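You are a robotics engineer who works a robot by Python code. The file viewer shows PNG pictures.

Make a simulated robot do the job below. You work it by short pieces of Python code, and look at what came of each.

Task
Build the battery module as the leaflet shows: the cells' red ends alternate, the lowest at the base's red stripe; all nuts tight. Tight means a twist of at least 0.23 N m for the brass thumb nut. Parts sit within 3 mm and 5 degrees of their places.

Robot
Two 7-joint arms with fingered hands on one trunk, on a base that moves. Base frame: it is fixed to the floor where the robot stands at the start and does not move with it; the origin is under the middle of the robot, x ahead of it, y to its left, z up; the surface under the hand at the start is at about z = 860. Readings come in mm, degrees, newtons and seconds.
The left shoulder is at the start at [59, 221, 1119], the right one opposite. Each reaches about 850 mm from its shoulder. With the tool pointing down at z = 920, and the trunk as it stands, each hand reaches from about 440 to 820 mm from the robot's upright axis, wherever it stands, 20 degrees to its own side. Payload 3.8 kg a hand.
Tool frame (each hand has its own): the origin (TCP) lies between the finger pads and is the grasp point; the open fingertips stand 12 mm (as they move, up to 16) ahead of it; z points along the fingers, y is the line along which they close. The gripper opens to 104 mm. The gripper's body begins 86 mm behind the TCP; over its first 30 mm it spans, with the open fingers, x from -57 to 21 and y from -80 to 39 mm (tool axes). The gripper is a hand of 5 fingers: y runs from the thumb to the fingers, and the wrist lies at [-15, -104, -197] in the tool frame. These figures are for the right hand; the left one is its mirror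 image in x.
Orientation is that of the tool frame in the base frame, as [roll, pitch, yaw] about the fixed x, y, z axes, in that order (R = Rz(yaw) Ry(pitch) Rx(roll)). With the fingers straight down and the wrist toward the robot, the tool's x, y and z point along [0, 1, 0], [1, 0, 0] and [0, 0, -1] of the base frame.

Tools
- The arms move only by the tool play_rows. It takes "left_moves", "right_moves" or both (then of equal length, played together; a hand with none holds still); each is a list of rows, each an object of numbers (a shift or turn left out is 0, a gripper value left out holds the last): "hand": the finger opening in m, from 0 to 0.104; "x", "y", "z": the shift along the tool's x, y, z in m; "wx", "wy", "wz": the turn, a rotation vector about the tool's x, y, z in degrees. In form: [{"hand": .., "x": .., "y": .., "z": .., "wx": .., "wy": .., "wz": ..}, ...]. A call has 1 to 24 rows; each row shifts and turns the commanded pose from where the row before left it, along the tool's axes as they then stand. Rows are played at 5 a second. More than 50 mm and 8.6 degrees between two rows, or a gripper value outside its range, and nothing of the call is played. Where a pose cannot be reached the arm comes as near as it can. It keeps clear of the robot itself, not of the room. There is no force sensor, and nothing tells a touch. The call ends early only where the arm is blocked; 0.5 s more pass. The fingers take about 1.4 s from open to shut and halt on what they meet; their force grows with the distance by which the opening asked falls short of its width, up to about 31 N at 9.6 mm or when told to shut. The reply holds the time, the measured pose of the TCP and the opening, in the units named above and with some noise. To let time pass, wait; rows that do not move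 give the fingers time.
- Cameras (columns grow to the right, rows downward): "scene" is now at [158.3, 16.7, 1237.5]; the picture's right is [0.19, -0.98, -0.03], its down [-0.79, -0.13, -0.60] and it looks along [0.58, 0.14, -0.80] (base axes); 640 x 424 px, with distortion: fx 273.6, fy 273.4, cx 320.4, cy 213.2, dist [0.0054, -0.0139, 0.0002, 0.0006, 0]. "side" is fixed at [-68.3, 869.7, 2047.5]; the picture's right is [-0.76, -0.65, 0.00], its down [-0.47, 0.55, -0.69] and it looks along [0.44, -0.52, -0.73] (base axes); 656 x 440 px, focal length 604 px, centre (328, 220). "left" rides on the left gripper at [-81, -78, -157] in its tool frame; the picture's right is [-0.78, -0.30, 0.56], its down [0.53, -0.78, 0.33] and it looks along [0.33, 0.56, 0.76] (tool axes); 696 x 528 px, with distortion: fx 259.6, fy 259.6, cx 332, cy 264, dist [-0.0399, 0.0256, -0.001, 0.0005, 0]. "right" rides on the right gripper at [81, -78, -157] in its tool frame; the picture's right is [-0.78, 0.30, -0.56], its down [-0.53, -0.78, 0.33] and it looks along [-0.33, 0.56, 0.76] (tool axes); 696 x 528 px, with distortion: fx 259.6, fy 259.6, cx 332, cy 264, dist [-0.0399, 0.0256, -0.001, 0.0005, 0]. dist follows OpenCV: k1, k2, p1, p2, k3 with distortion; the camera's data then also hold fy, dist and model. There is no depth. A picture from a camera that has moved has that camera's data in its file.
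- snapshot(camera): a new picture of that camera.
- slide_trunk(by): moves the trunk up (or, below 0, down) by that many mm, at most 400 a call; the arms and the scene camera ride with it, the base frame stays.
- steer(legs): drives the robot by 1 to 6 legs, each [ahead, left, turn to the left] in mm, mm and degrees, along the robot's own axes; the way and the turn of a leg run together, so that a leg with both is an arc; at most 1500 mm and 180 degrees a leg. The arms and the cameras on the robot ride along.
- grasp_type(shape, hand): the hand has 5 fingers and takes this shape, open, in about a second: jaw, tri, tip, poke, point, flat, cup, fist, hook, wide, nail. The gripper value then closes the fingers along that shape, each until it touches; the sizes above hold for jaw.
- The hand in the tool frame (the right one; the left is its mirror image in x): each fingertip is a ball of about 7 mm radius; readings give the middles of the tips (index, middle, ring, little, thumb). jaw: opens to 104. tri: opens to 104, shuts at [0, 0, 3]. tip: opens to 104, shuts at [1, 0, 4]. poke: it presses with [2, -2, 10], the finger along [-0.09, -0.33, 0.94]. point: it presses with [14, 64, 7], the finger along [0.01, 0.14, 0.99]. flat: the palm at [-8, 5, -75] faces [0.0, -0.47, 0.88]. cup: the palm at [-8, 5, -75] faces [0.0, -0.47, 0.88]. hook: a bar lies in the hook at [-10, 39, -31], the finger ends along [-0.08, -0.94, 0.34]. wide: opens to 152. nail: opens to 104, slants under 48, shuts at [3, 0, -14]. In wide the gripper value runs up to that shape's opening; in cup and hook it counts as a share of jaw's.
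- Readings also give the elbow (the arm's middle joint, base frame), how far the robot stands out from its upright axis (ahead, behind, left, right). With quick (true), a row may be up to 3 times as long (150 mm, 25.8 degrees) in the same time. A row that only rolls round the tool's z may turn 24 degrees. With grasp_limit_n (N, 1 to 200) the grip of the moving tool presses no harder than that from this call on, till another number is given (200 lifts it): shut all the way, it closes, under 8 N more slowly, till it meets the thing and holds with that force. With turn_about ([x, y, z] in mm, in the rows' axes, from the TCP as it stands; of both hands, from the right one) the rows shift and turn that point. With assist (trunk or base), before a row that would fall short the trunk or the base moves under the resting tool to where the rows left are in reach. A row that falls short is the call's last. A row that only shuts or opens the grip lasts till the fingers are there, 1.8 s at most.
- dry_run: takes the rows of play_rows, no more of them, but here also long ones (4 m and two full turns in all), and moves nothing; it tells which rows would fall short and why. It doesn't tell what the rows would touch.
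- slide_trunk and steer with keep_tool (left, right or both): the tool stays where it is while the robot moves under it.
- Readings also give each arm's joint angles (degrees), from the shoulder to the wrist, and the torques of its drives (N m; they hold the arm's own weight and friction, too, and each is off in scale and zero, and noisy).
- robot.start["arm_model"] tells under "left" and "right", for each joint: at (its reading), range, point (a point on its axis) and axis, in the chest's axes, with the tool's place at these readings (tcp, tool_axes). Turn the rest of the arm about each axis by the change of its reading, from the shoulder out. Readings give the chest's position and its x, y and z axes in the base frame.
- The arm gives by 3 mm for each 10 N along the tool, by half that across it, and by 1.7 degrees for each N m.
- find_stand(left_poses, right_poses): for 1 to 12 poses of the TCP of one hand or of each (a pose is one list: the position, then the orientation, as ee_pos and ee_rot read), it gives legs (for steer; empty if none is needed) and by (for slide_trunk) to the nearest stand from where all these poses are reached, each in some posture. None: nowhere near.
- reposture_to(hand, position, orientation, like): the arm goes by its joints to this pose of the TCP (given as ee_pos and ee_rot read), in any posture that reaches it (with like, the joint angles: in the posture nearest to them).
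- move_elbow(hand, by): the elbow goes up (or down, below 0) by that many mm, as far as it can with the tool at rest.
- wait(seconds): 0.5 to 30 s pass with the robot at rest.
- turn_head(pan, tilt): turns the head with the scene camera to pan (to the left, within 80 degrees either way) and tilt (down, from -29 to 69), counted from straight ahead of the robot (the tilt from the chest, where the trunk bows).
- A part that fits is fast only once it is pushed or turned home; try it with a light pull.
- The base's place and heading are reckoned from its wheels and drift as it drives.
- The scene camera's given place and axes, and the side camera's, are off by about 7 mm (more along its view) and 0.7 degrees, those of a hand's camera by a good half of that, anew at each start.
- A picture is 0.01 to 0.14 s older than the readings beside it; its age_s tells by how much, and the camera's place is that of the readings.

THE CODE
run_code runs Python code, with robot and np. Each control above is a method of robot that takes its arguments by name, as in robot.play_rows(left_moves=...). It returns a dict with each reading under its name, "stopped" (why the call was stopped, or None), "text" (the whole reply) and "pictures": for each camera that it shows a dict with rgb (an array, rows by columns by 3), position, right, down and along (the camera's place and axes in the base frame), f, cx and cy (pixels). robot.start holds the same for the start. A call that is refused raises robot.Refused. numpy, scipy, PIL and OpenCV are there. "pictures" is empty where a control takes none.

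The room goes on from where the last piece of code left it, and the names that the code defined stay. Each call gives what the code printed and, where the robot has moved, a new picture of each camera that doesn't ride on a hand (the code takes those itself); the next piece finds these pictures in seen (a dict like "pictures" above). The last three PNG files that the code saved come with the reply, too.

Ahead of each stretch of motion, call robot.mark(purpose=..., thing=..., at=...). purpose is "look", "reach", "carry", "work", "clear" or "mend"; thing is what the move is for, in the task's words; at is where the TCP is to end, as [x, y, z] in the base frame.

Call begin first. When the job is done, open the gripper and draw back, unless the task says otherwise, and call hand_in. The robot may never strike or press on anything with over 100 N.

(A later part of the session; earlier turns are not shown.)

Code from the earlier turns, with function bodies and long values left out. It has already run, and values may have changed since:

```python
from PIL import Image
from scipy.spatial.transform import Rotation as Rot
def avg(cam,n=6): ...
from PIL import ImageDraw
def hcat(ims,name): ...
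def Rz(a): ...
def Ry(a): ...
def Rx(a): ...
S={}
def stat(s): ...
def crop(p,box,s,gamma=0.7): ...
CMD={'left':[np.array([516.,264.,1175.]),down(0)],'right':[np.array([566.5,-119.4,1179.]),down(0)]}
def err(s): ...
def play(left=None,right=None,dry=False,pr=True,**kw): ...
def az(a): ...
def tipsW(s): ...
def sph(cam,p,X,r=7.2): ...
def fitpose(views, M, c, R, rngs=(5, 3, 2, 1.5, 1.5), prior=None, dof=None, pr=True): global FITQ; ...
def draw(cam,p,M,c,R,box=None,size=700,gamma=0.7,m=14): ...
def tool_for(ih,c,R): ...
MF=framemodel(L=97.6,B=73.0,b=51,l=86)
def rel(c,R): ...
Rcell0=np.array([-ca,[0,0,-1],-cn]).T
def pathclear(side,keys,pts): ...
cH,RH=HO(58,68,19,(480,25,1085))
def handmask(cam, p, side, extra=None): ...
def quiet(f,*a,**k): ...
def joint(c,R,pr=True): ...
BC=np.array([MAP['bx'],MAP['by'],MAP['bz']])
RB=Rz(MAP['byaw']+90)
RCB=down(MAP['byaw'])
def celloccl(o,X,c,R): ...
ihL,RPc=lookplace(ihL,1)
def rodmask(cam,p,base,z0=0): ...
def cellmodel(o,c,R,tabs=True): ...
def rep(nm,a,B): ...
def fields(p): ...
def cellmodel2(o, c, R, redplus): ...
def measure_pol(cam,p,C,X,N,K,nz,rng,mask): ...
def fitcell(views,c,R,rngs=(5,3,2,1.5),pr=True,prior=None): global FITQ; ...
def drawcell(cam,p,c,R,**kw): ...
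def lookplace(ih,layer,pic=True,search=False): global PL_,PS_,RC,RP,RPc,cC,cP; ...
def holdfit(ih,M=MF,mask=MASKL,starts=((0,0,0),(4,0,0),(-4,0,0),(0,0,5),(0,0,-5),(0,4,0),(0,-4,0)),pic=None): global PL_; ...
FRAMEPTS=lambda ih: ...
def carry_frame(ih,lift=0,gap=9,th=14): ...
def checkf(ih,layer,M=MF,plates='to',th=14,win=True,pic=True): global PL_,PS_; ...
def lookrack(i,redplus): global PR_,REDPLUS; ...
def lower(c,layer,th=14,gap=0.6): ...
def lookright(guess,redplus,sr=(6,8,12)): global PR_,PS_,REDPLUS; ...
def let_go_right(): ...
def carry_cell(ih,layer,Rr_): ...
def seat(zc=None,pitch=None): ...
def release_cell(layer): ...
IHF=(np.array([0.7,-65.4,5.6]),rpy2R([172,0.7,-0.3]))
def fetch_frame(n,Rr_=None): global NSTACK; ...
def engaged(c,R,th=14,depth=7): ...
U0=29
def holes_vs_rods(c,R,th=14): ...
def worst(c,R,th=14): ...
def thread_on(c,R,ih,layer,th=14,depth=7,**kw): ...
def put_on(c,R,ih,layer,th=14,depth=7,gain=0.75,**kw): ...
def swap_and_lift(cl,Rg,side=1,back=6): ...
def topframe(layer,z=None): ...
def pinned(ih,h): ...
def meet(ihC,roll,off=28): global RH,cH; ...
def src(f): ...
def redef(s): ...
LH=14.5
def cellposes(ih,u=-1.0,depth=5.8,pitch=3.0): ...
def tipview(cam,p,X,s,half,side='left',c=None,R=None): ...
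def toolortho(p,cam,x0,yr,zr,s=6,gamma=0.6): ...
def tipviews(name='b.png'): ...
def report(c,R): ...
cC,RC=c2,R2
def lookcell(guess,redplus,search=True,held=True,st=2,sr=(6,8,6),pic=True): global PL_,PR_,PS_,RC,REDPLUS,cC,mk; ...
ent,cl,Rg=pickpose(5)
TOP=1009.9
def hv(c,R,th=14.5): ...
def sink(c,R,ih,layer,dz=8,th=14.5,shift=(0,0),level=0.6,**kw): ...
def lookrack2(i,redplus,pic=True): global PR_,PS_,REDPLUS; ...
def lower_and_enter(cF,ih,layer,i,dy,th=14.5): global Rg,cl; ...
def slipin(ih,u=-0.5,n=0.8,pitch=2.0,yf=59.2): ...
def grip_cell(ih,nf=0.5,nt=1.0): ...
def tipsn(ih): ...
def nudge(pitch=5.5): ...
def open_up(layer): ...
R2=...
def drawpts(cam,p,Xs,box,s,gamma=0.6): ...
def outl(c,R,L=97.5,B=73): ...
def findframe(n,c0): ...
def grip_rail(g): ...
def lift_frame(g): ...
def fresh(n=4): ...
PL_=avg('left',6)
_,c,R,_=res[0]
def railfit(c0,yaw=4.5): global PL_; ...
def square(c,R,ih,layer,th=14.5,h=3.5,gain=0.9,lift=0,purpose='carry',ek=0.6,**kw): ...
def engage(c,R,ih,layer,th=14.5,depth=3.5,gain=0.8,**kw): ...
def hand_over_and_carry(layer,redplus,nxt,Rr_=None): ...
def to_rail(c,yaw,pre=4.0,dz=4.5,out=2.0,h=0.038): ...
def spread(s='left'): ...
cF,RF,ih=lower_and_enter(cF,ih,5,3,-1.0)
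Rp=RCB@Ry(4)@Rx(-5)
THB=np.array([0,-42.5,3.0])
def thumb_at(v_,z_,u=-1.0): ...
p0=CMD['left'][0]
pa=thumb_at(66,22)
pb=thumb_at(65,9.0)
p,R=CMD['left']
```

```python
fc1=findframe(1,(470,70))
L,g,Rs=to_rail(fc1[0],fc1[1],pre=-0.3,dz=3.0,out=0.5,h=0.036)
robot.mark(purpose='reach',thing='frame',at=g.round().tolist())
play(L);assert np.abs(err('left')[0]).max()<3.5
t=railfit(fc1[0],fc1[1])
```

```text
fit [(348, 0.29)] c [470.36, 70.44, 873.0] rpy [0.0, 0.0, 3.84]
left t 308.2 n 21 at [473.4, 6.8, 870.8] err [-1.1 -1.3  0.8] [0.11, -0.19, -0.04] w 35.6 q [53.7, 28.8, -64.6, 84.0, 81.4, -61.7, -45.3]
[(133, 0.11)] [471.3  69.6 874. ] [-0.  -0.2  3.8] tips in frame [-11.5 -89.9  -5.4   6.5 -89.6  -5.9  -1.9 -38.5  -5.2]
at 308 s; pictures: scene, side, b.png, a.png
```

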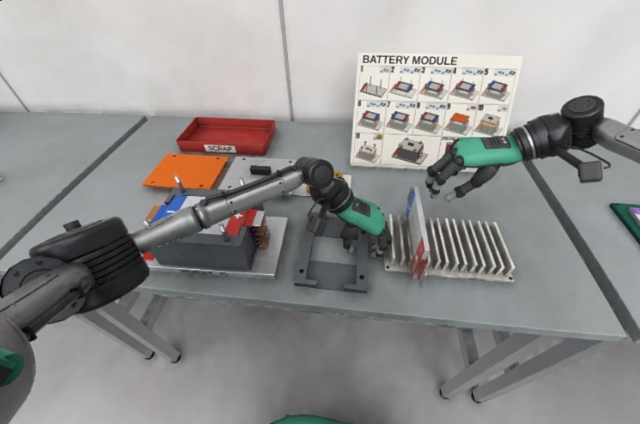

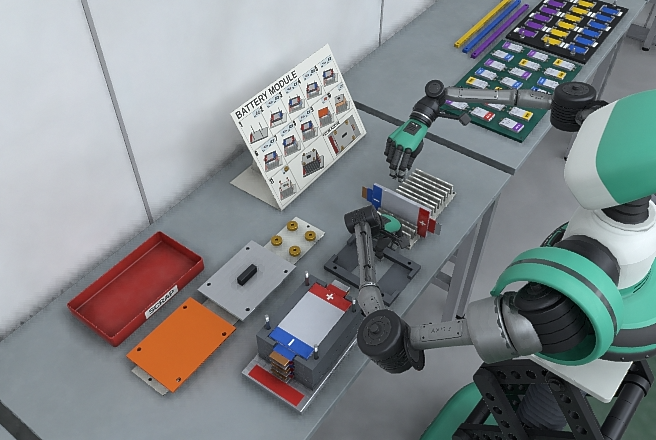

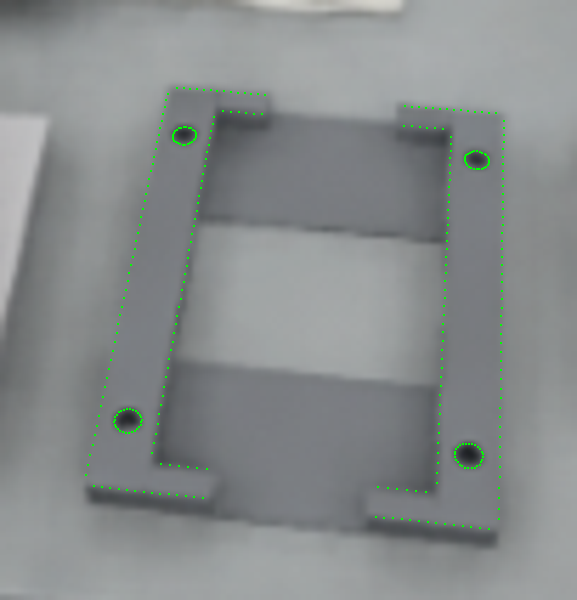

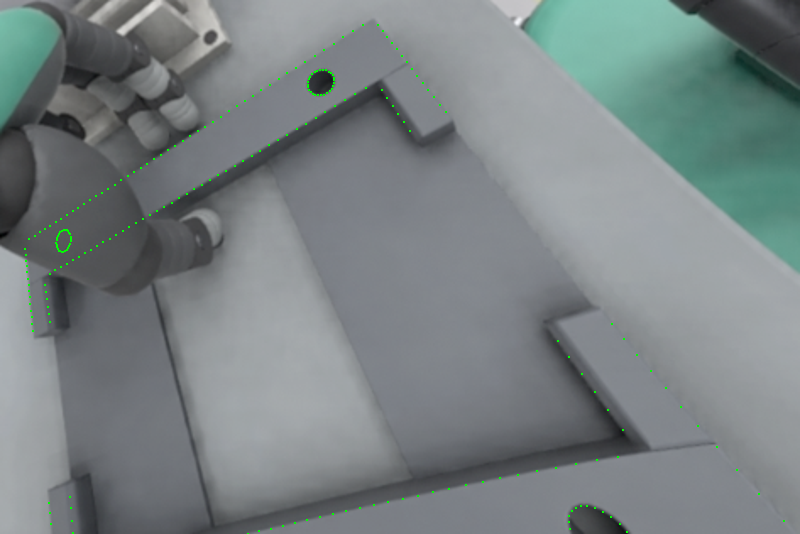

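```python
g=g+2*az(3.8)+[0,0.5,-0.9]
play([dict(p=g,n=1),dict(h=0.0,n=1)],grasp_limit_n=18);print('spread',spread(),np.array(S['left_fingertips'])[[0,1,4]].ravel())
t=railfit(fc1[0],fc1[1])
assert spread()<33.5 and t[2,2]<-4.5
robot.mark(purpose='carry',thing='frame',at=[502,341,1028])
R2=Rs@Rx(5)
play([dict(p=g+[0,0,4],R=Rs@Rx(1.5),n=1),dict(p=g+[0,0,16],R=R2,n=1),dict(p=[g[0],g[1],975],v=24)],pr=False);print('w',S['left_gripper_width']);assert S['left_gripper_width']>11
c,R,ih=holdfit(IHF);print('tips in frame',((np.array(S['left_fingertips'])[[0,1,4]]-ih[0])@ih[1]).ravel());NSTACK=0
draw('left',PL_,MF,c,R,size=700).save('a.png')
```

```text
left t 309.1 n 2 at [475.7, 8.5, 872.5] err [-0.8 -0.2  3.4] [0.31, -0.18, 0.06] w 22.1 q [53.8, 28.6, -64.5, 83.6, 81.4, -61.9, -45.4]
spread 40.150000000000006 [ -9.5  17.    3.9   8.9  16.7   4.1  -0.7 -23.3   3.6]
[(136, 0.16)] [472.1  73.9 873.4] [ 0.  -0.   3.9] tips in frame [ -9.7 -83.   -5.2   8.7 -82.7  -5.3  -0.9 -42.7  -5. ]
Traceback (most recent call last):
  File "code145", line 4, in <module>
    assert spread()<33.5 and t[2,2]<-4.5
           ^^^^^^^^^^^^^^^^^^^^^^^^^^^^^
AssertionError
at 309 s; pictures: scene, side, a.png
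```

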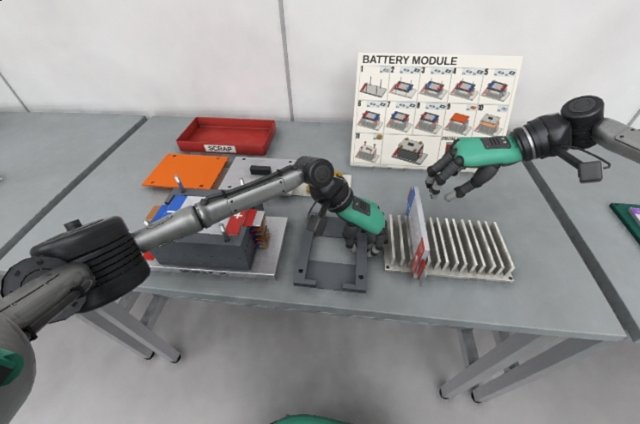

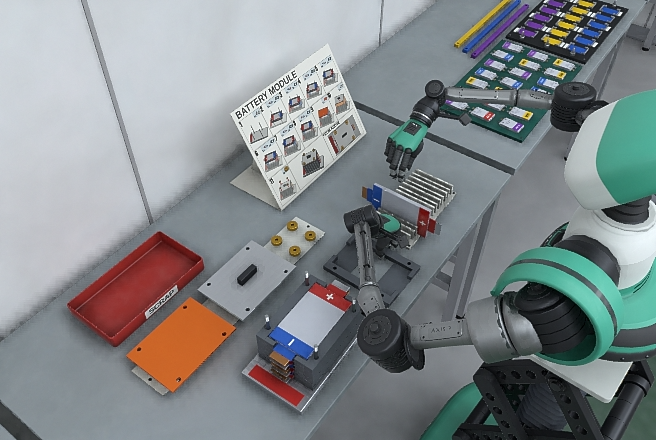

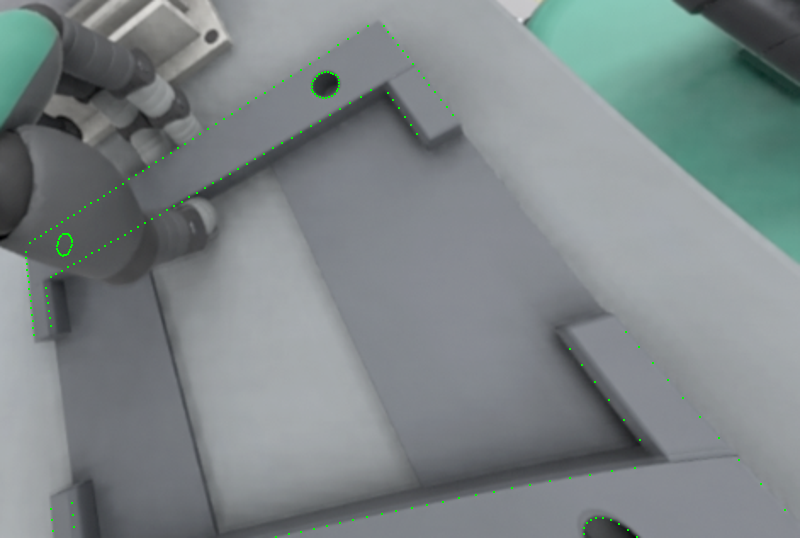

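```python
stat('left')
PS_=avg('scene',4);ms=handmask('scene',PS_,'left')
c,R=fitpose([('scene',PS_,ms,1)],MF,fc1[0]+[0,2,0],Rz(3.84),rngs=(3,2,1.5,1),dof=[1,1,0,0,0,1])
t=railfit(fc1[0]+[0,3,0],fc1[1])
T=tipsW('left');im=drawpts('left',PL_,[],(250,190,390,330),5);d=ImageDraw.Draw(im)
for X in T[[0,1,4]]:
    for a in (sph('left',PL_,X)-[250,190]+.5)*5: d.ellipse([a[0]-1,a[1]-1,a[0]+1,a[1]+1],fill=(255,255,0))
hcat([im,crop(PS_,(335,210,395,285),9,0.6)],'b.png')
```

```text
left [475.7, 8.5, 872.5] [-180.0, -0.2, 3.9] w 22.1 q [53.8, 28.6, -64.5, 83.6, 81.4, -61.9, -45.4] tq [13.12, 1.15, 3.88, 4.79, -0.34, 0.36, -0.14] tips [[-9.5, 17.0, 3.9], [8.9, 16.7, 4.1], [25.4, -7.3, -55.0], [36.2, -7.8, -62.0], [-0.7, -23.3, 3.6]]
fit [(262, 0.31)] c [469.82, 71.87, 873.0] rpy [0.0, 0.0, 3.91]
[(136, 0.12)] [472.2  73.7 873.3] [ 0.  -0.1  3.9] tips in frame [ -9.7 -83.   -5.    8.7 -82.7  -5.1  -0.9 -42.7  -4.8]
at 309 s; pictures: a.png, b.png
```

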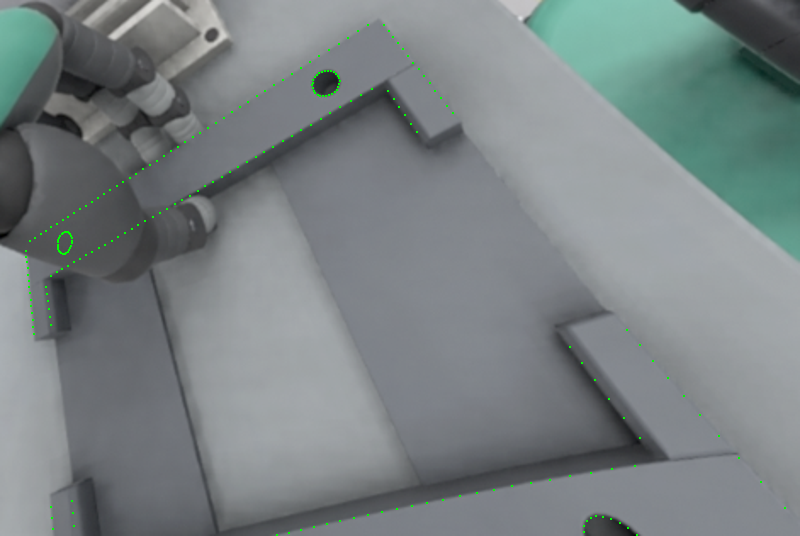

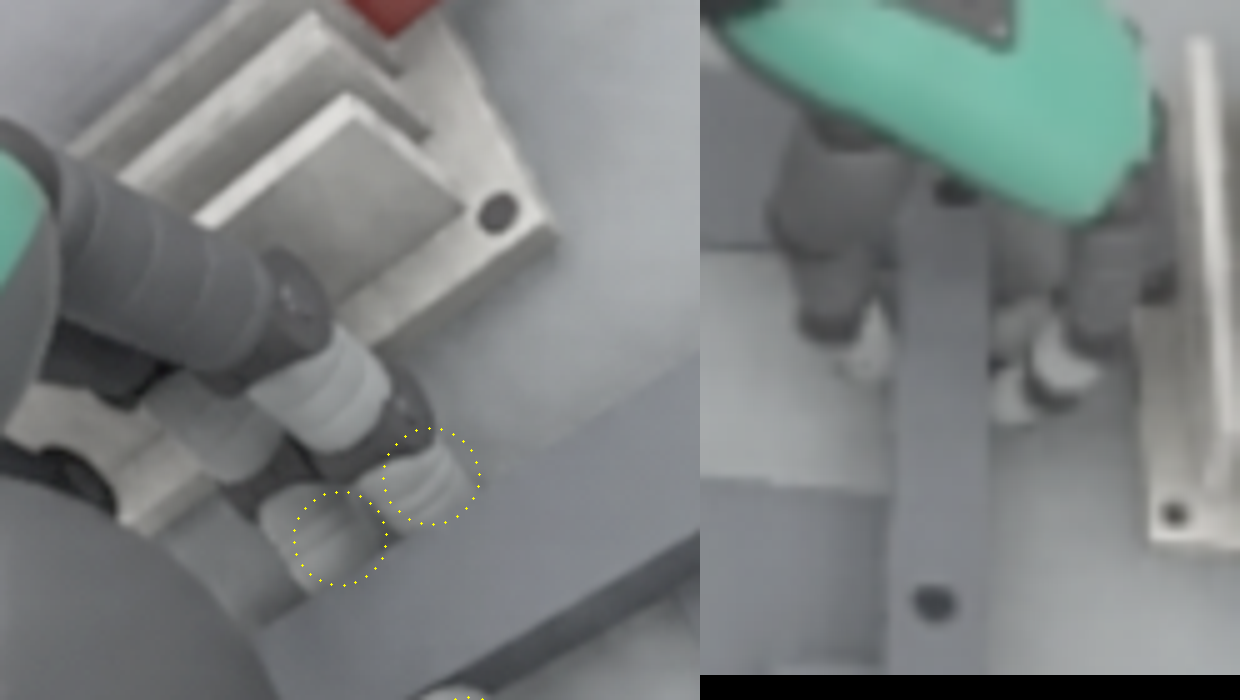

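```python
g=CMD['left'][0]+[0,0,2.3]
play([dict(p=g,n=1),dict(n=2)],grasp_limit_n=18);print('spread',spread(),np.array(S['left_fingertips'])[[0,1,4]].ravel())
t=railfit(fc1[0]+[0,3,0],fc1[1])
```

```text
left t 310.3 n 3 at [474.1, 9.6, 872.3] err [-2.4  0.9  0.9] [0.21, -0.09, 0.06] w 15.3 q [53.7, 28.8, -64.4, 83.7, 81.5, -61.9, -45.5]
spread 31.15 [ -8.8  13.6   4.5   8.4  13.3   3.4   0.3 -17.7   2.7]
[(134, 0.12)] [471.3  73.7 873.7] [ 0.2 -0.1  3.3] tips in frame [ -8.8 -79.6  -6.    8.4 -79.1  -4.9   0.1 -48.2  -4.3]
at 310 s; pictures: scene, side, a.png
```

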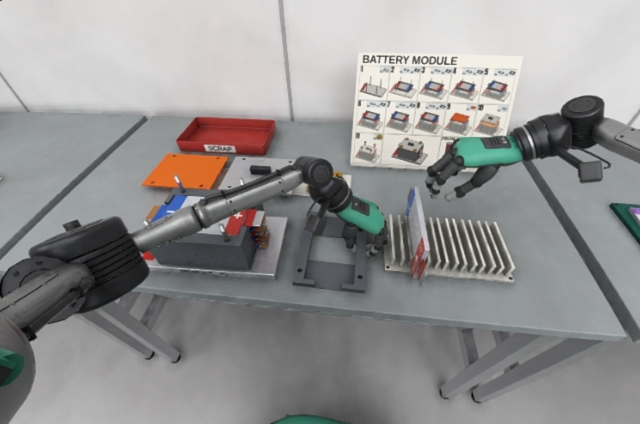

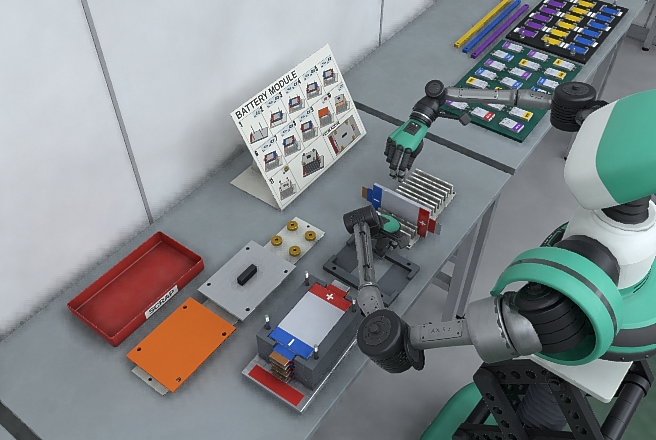

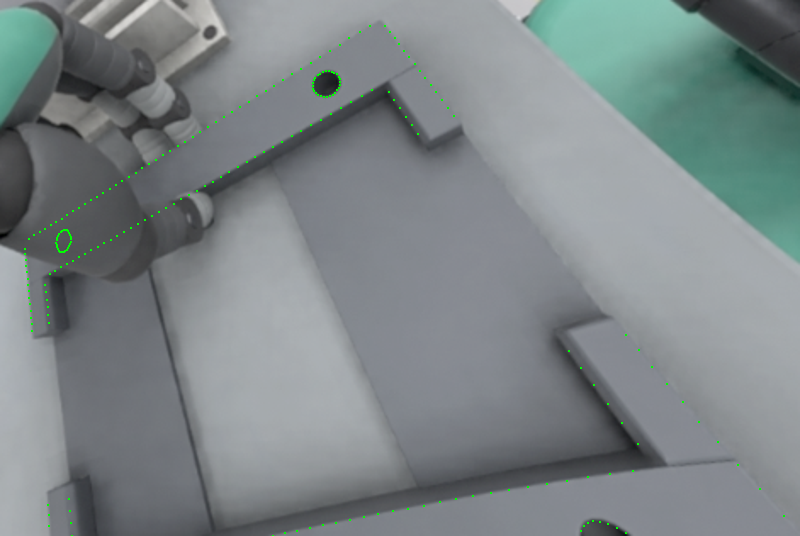

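```python
robot.mark(purpose='carry',thing='frame',at=[502,341,1028])
R2=Rs@Rx(6)
play([dict(p=g+[0,0,3],R=Rs@Rx(1.5),n=1),dict(p=g+[0,0,10],R=Rs@Rx(4),n=1),dict(p=g+[0,0,22],R=R2,n=1)]);assert S['left_gripper_width']>11
c,R,ih=holdfit(IHF);print('tips in frame',((np.array(S['left_fingertips'])[[0,1,4]]-ih[0])@ih[1]).ravel(),c);NSTACK=0
draw('left',PL_,MF,c,R,size=700).save('a.png')
```

```text
left t 311.4 n 3 at [476.5, 9.5, 894.3] err [-0.   0.8  0.9] [0.13, -0.39, 0.16] w 14.3 q [58.2, 27.5, -66.3, 85.1, 77.9, -67.3, -39.0]
held (146, 0.18) [  1.  -66.3   2.2] [176.7   0.8   1. ] world rpy [ 2.5 -1.1  2.9]
tips in frame [ -8.5 -79.8  -6.8   8.7 -79.3  -5.9   0.1 -48.5  -3.3] [474.1  76.  898.8]
at 311 s; pictures: scene, side, a.png
```

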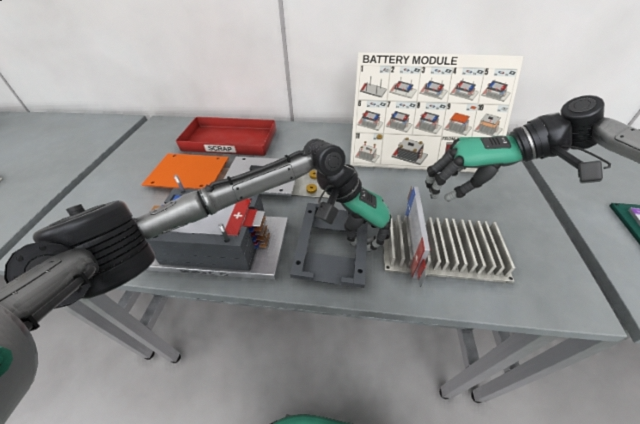

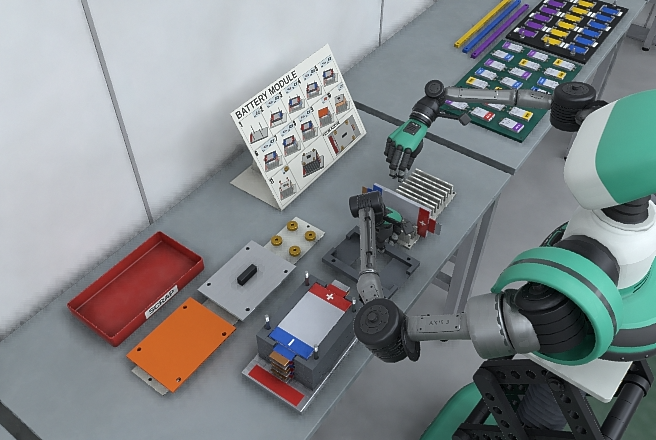

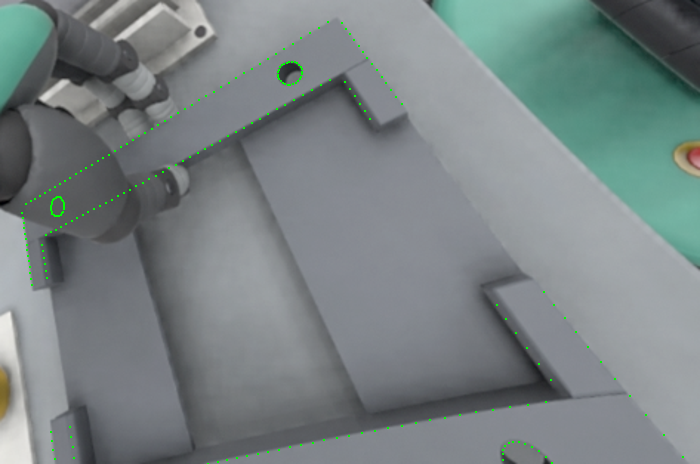

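```python
hp,hR=tool_for(ih,[BC[0],BC[1],TOP+14.5+8],RB);p0=CMD['left'][0];p1=np.array([p0[0],p0[1],980.])
L=[dict(p=p1,v=22),dict(p=hp+[0,-4,12],via=np.array([p1[0]+15,p1[1]+70,hp[2]+55]),R=hR,n=16),dict(p=hp,n=2)]
pathclear('left',L[:-1],FRAMEPTS(ih));play(L)
cF,RF,ih=checkf(ih,6,th=14.5);H=hv(cF,RF);print('tips in frame',((np.array(S['left_fingertips'])[[0,1,4]]-ih[0])@ih[1]).ravel())
```

```text
left {'rods': (22, 19), 'rack': (56, 0), 'module': (58, 7)}
left t 316.3 n 22 at [500.4, 343.1, 1033.3] err [-2.6  0.9  2.5] [0.43, 0.06, -0.02] w 13.8 q [55.1, 74.5, -49.5, 110.6, 60.9, -70.6, 41.8]
left  ([-1.0, 1.49, 155.24], [0.0, -0.01, -0.83]) [(149, 0.16)] [-0.3  0.4  0.8  0.1 -0.   0.1]
scene ([-1.23, 1.4, 154.96], [-0.17, -0.06, -0.85]) [(337, 0.14)] [ 0.1  0.1 -0.  -0.   0.  -0. ]
both  ([-1.12, 1.55, 154.99], [-0.12, -0.14, -0.77]) tips [-10.4  12.8   4.2   8.5  13.7   3.5   0.3 -17.7   2.7]
FL [-0.07, 0.78, 9.27] FR [-1.94, 0.6, 9.59] NL [-0.23, 2.44, 9.0] NR [-2.1, 2.25, 9.32] 
tips in frame [-10.  -79.3  -6.1   8.9 -79.6  -5.6  -0.3 -48.6  -2.8]
at 316 s; pictures: scene, side, a.png
```

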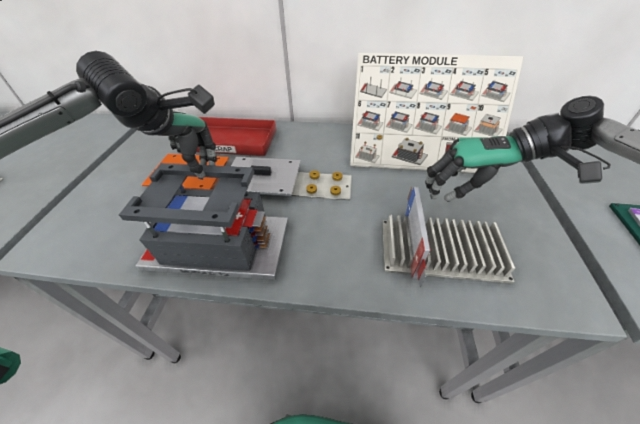

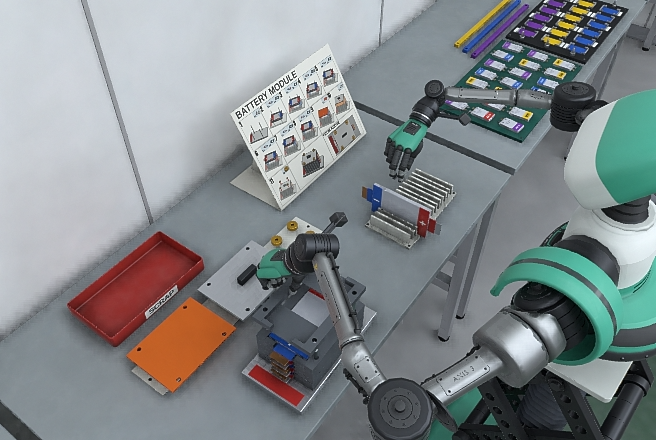

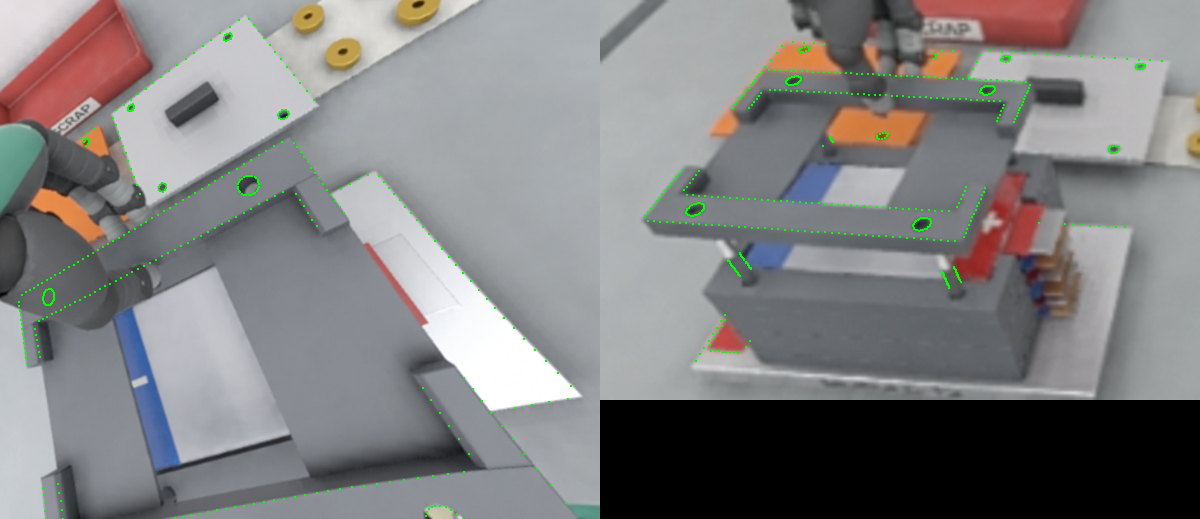

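```python
cF,RF,ih=square(cF,RF,ih,6,h=3.0,gain=0.9,ek=0.15)
```

```text
left t 316.9 n 2 at [502.0, 343.0, 1026.1] err [-1.6  1.3  1.8] [0.17, -0.39, -0.21] w 13.8 q [54.4, 74.4, -49.8, 110.7, 59.8, -69.9, 42.9]
left  ([-0.22, 0.84, 148.37], [-0.01, -0.34, -0.44]) [(150, 0.17)] [-0.9  0.3 -0.6  0.1 -0.   0.1]
scene ([-0.35, 0.86, 148.02], [-0.05, -0.45, -0.37]) [(337, 0.15)] [-0.1  0.1 -0.2 -0.   0.  -0. ]
both  ([-0.34, 0.84, 148.17], [-0.07, -0.53, -0.4]) tips [-10.4  12.8   4.2   8.5  13.7   3.5   0.3 -17.7   2.7]
FL [0.32, 0.44, 2.89] FR [-0.65, 0.34, 3.18] NL [0.24, 1.3, 1.75] NR [-0.73, 1.2, 2.04]
at 317 s; pictures: scene, side, a.png
```

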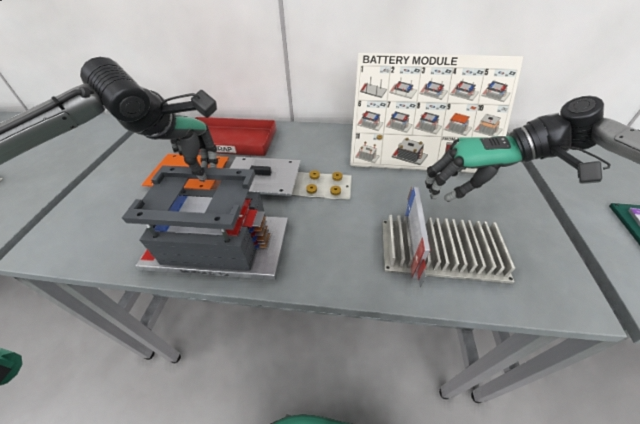

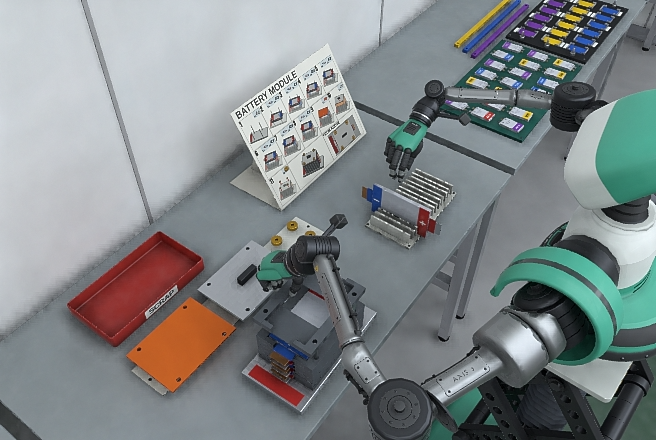

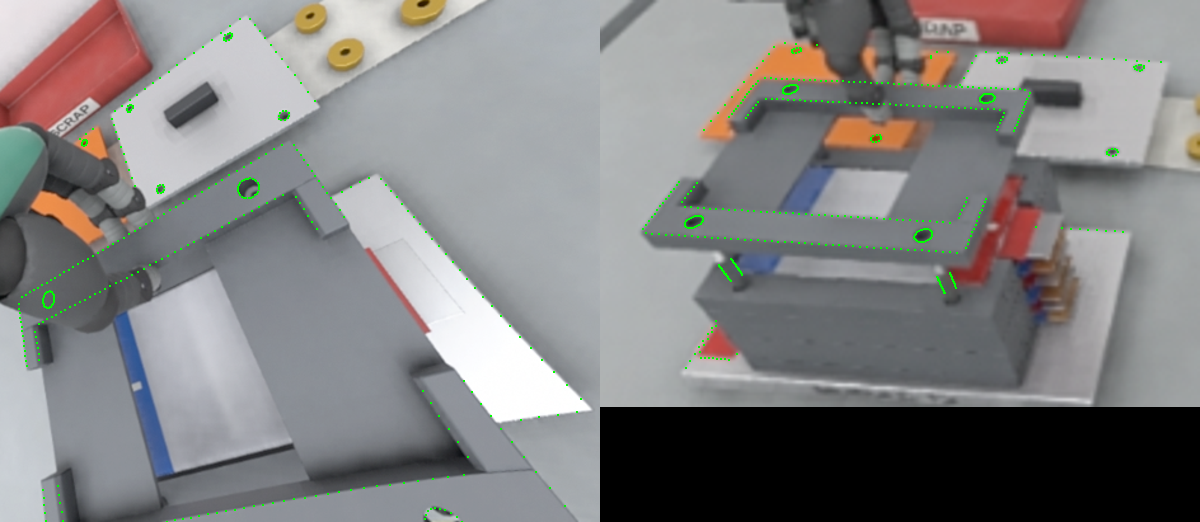

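```python
cF,RF,ih,ok=engage(cF,RF,ih,6,gain=0.8)
d2=lookrack2(2,True,pic=False)
```

```text
left t 318.4 n 5 at [501.8, 340.7, 1021.0] err [-2.  -0.7  2.6] [0.15, -0.3, -0.04] w 13.8 q [54.0, 74.0, -50.1, 110.4, 59.3, -69.8, 43.4]
left  ([-0.43, -1.21, 142.46], [-0.1, 0.18, -0.15]) [(149, 0.18)] [-0.2  0.1 -0.3  0.1  0.   0.1]
scene ([-1.05, -1.48, 143.01], [-0.42, 0.2, -0.2]) [(340, 0.15)] [-0.1  0.2 -0.  -0.   0.  -0. ]
both  ([-0.46, -1.06, 142.4], [-0.2, 0.17, -0.12]) tips [-10.4  12.8   4.2   8.5  13.7   3.5   0.3 -17.7   2.7]
FL [-0.35, -1.22, -3.74] FR [-0.64, -1.25, -3.29] NL [-0.37, -0.96, -3.32] NR [-0.67, -0.99, -2.87] 
ENGAGED
cell 2 top off [ 0.9 -1.  -0.5] [(128, 0.24)] [ 0.4 -0.   0.2]
at 318 s; pictures: scene, side, a.png
```

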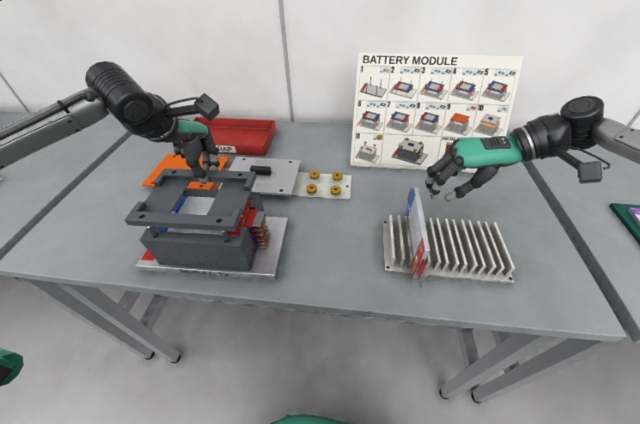

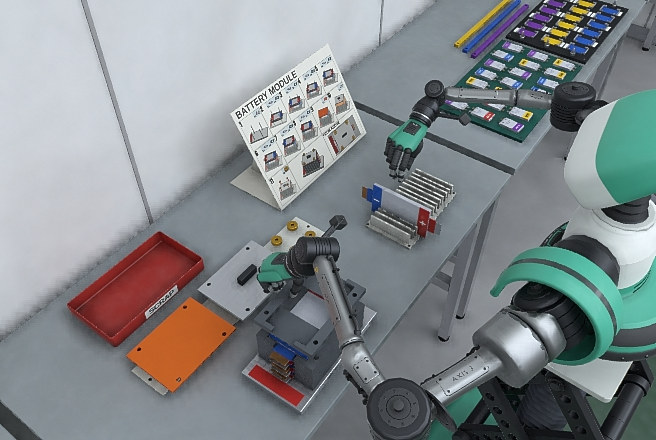

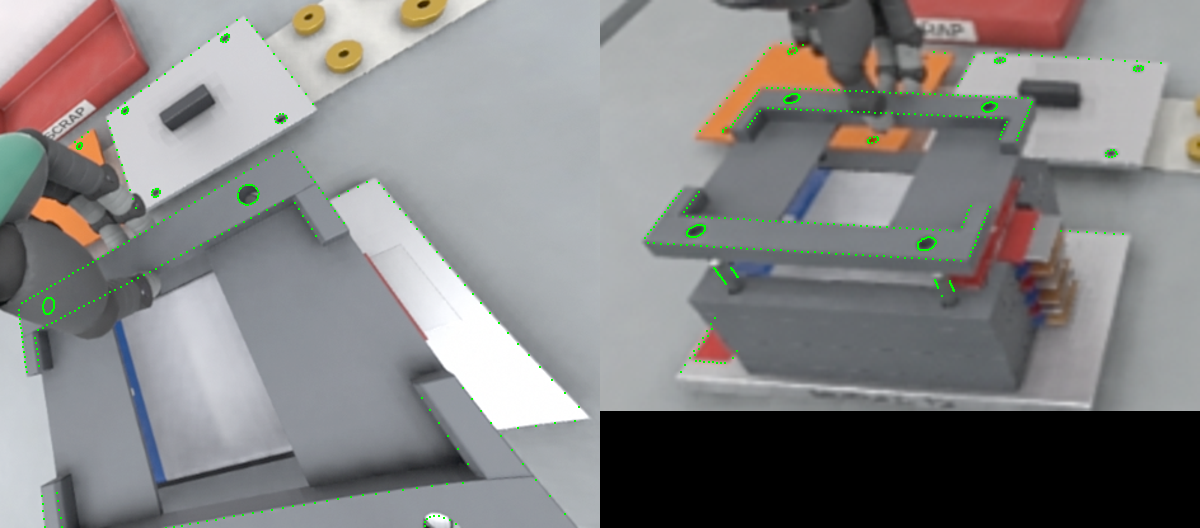

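```python
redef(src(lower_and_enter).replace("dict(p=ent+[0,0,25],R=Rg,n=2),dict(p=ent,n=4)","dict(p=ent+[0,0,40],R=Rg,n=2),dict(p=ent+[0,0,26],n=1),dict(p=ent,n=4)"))
cF,RF,ih=lower_and_enter(cF,ih,6,2,-0.8)
assert abs(rel(cF,RF)[0][2]-LH*7)<2.5 and np.abs(err('right')[0]).max()<3
swap_and_lift(cl,Rg);NSTACK=0;NLAYER=7
Rq=Rcell0@Rz(18);cq=CMD['right'][0]-Rq@[-U0,-35,0]-[0,0,3.5]
ihC=lookright((cq,Rq),True)
_=topframe(7)
```

```text
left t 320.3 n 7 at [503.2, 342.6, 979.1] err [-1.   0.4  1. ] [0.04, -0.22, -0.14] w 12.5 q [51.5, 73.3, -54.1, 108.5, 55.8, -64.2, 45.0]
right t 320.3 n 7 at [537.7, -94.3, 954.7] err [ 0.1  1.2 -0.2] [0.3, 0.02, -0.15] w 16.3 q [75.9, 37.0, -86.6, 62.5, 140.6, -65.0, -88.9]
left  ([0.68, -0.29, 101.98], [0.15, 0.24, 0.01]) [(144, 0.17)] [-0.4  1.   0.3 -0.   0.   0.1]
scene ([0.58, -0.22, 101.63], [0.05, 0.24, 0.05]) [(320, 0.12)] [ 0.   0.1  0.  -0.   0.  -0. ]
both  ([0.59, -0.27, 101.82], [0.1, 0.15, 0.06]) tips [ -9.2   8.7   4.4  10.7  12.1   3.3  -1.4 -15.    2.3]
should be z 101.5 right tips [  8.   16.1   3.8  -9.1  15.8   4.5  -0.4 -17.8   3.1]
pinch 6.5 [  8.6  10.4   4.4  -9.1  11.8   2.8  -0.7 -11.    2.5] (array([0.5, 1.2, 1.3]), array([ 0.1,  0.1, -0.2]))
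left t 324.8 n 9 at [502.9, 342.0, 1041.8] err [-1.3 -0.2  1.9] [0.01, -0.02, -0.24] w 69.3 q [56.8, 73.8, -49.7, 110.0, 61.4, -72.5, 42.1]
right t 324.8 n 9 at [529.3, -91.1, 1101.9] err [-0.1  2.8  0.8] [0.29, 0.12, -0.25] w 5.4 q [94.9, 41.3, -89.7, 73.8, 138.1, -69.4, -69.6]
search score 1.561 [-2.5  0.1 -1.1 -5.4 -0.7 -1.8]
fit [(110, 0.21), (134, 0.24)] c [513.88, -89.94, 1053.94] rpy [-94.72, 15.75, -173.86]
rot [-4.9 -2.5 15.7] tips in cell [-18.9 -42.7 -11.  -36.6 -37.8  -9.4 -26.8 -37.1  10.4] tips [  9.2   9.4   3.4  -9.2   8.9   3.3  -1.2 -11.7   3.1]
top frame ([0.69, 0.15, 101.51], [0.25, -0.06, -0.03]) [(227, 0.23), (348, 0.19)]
at 325 s; pictures: scene, side, a.png
```

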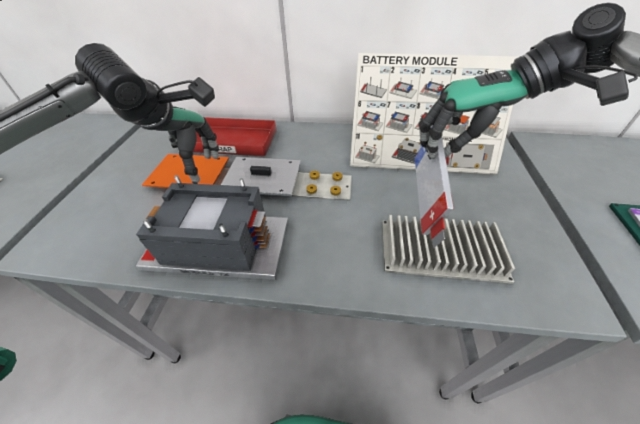

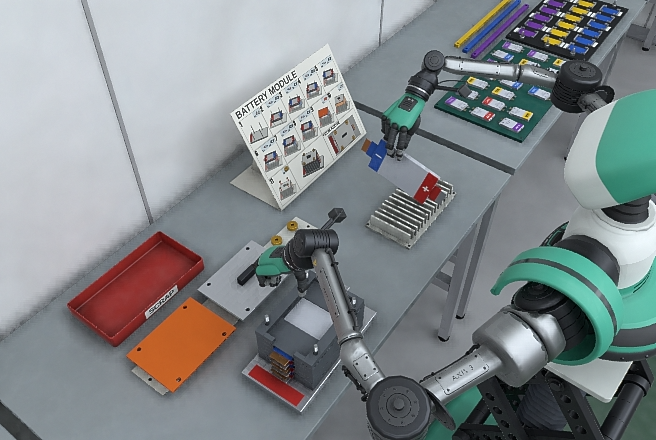

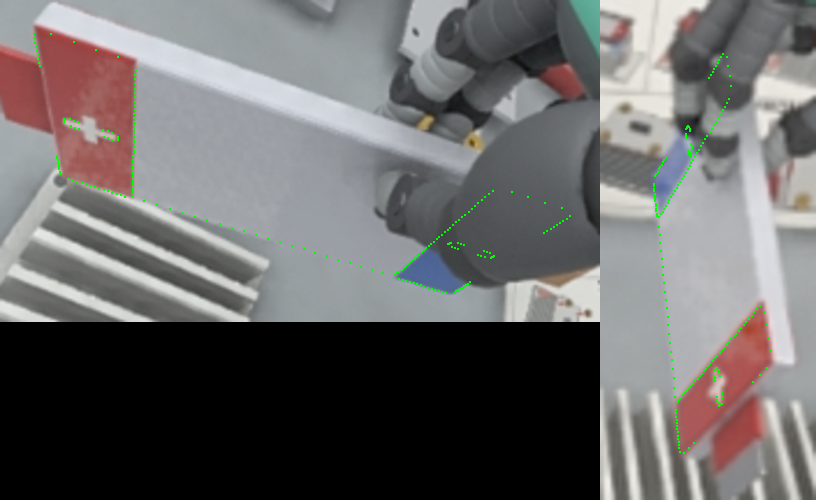

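```python
meet((pinned(ihC,12)[0]-ihC[1]@[1.5,0,0],ihC[1]),17)
ihL=lookcell((cH,RH),True,pic=False)
assert np.abs(ihL[0]-[0,0,29]).max()<9 and FITQ[0][0]>95
slipin(ihL,u=0.3,n=0.2,yf=58.4)
ihL=lookcell((cC,RC),True,search=False);tipviews()
```

```text
left {'rods': (63, 6), 'rack': (110, 17), 'module': (75, 0)}
right {'rods': (169, 13), 'rack': (14, 0), 'module': (148, 13)}
left t 328.9 n 18 at [494.5, 45.5, 1090.6] err [-1.4 -0.8  1.4] [0.3, -0.18, 0.07] w 97.7 q [66.1, 31.7, -48.2, 80.4, 94.2, -95.4, 89.9]
right t 328.9 n 18 at [485.2, 4.7, 1126.5] err [0.3 1.7 2.1] [0.05, -0.04, -0.35] w 5.7 q [117.2, 50.6, -117.3, 118.9, 55.9, -12.8, 46.7]
search score 1.552 [ 2.  -0.5  0.5  1.4  0.5  1.7]
[(104, 0.27), (115, 0.74), (71, 0.48)] in hand [ 3.6  0.1 30.3] [1.2 0.6 2. ] tips [-10.   59.  -29.    7.5  58.  -27.1  -5.3 -60.9 -26.9] right [-21.7 -43.8 -14.2 -39.2 -38.3 -12.8 -29.3 -38.2   7.2]
left t 330.8 n 5 at [478.3, 26.7, 1079.5] err [-1.   0.2  0.6] [0.19, -0.19, -0.09] w 97.7 q [64.3, 30.7, -48.9, 82.9, 93.7, -94.1, 88.8]
[(103, 0.2), (116, 0.48), (70, 0.28)] in hand [-0.8 -0.9  2.2] [ 1.4 -2.1  0.5] tips [ -7.4  60.2  -0.7  10.1  59.7   0.4   0.5 -59.2   0.1] right [-22.4 -42.5 -13.1 -39.9 -36.8 -11.8 -30.  -36.4   8.2]
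at 332 s; pictures: scene, side, a.png, b.png
```

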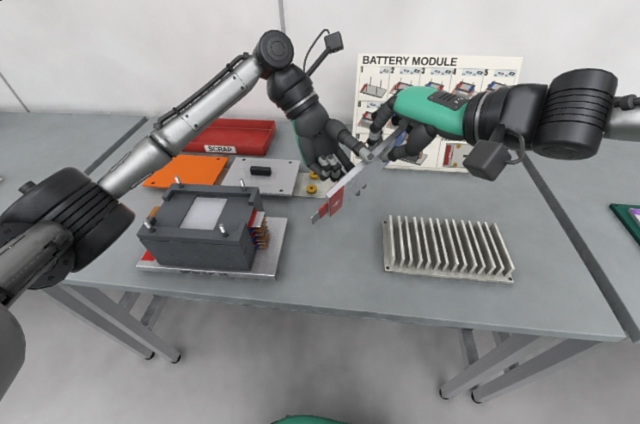

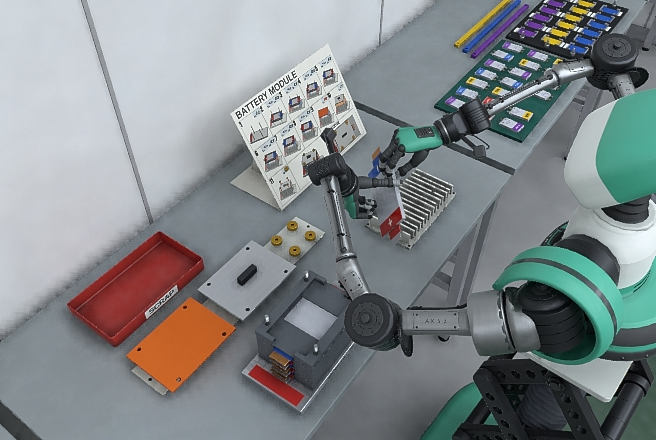

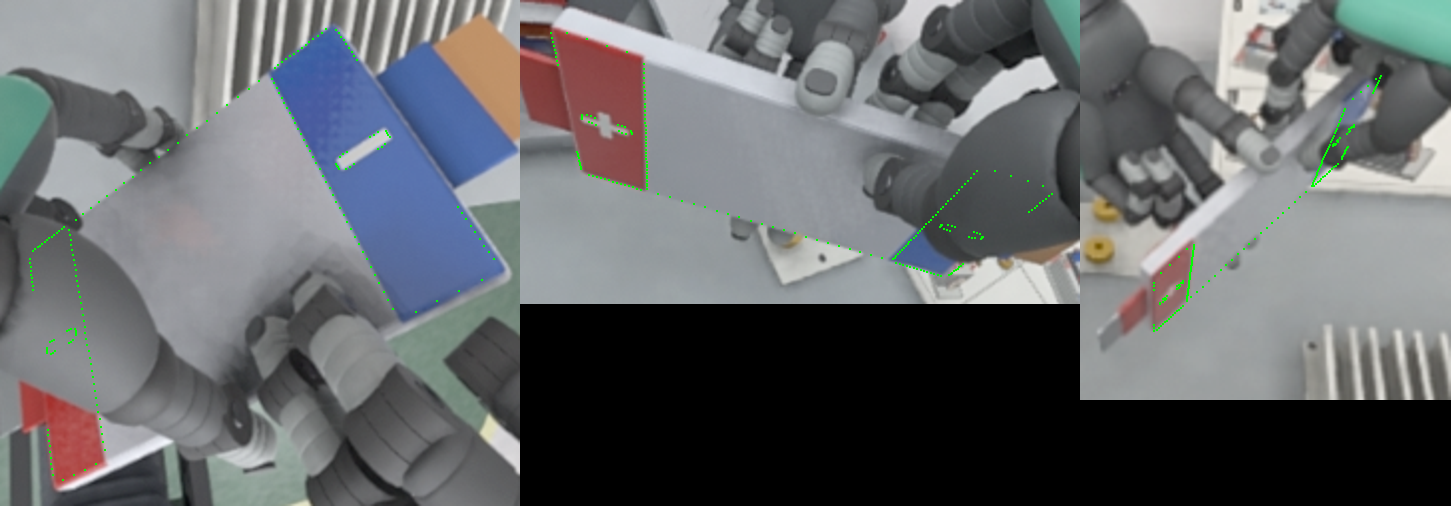

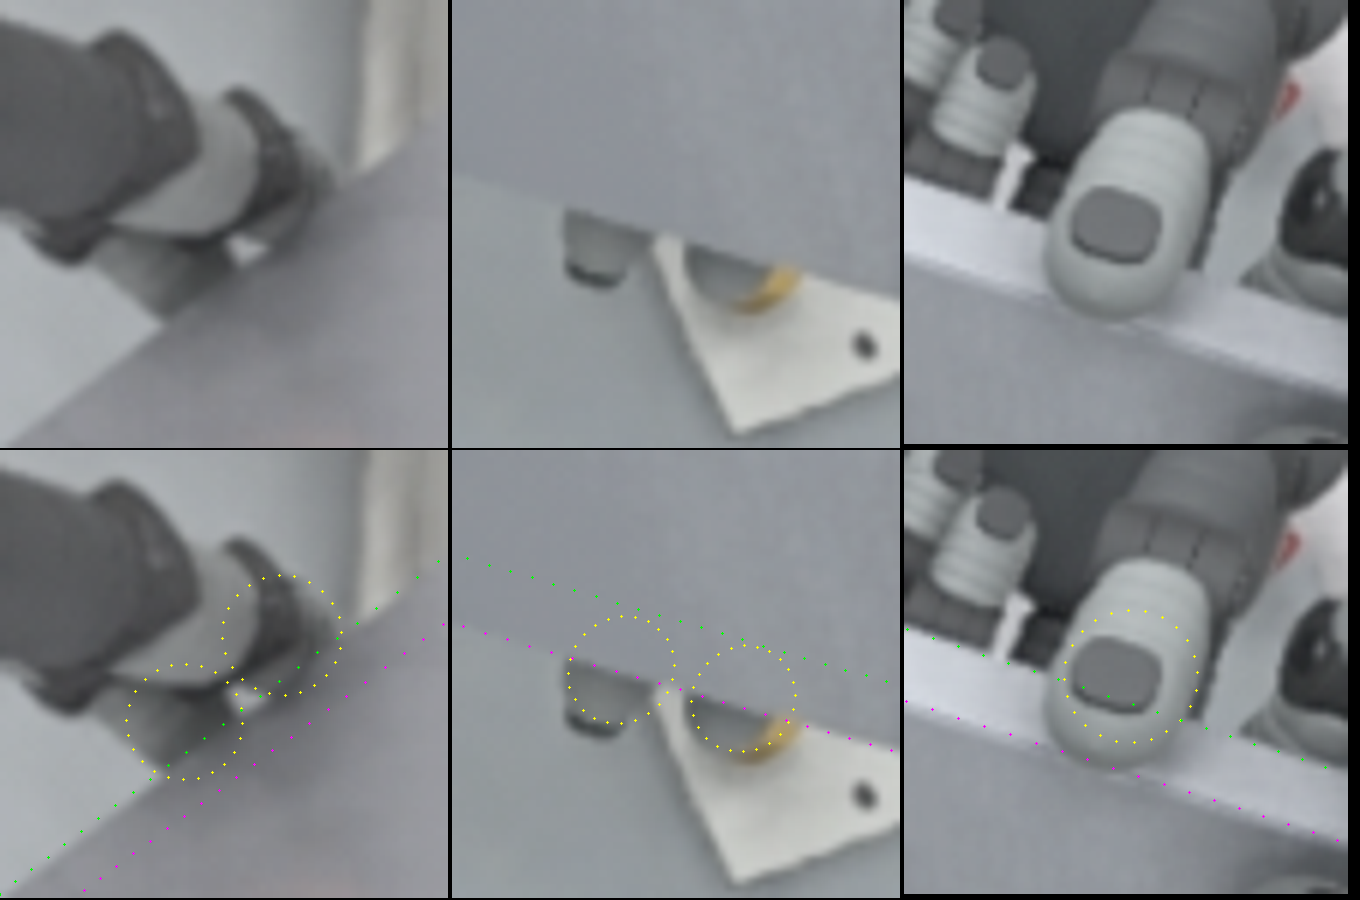

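```python
p,R=CMD['left']
play([dict(p=p+R@[-1.2,-0.8,-2.0],R=R@Rx(-0.3),n=1),dict(n=1),dict(h=0.0,n=1),dict(n=1)],grasp_limit_n=15)
ihL=lookcell((cC,RC),True,search=True,sr=(2,6,2));tipviews();print('spread',spread(),S['left_fingertips'])
```

```text
left t 335.4 n 4 at [481.3, 27.5, 1081.3] err [0.5 0.3 0.7] [-0.03, 0.0, -0.27] w 93.9 q [64.5, 30.6, -48.8, 82.6, 93.8, -94.3, 88.8]
search score 1.562 [ 1.  -1.7 -0.1 -0.2  0.2  0.4]
[(108, 0.34), (114, 0.28), (73, 0.29)] in hand [0.1 0.6 3.3] [ 1.8 -1.9  1.2] tips [ -8.2  55.2  -1.2   9.5  55.4  -1.1  -0.9 -55.7   1.5] right [-23.2 -42.  -12.9 -40.6 -36.1 -11.8 -30.8 -35.6   8.2]
spread 111.05000000000001 [[-9.2, 55.7, 3.6], [8.5, 56.2, 4.3], [25.4, -6.7, -61.9], [36.4, -7.4, -67.1], [0.3, -55.1, 3.0]]
at 335 s; pictures: scene, side, a.png, b.png
```

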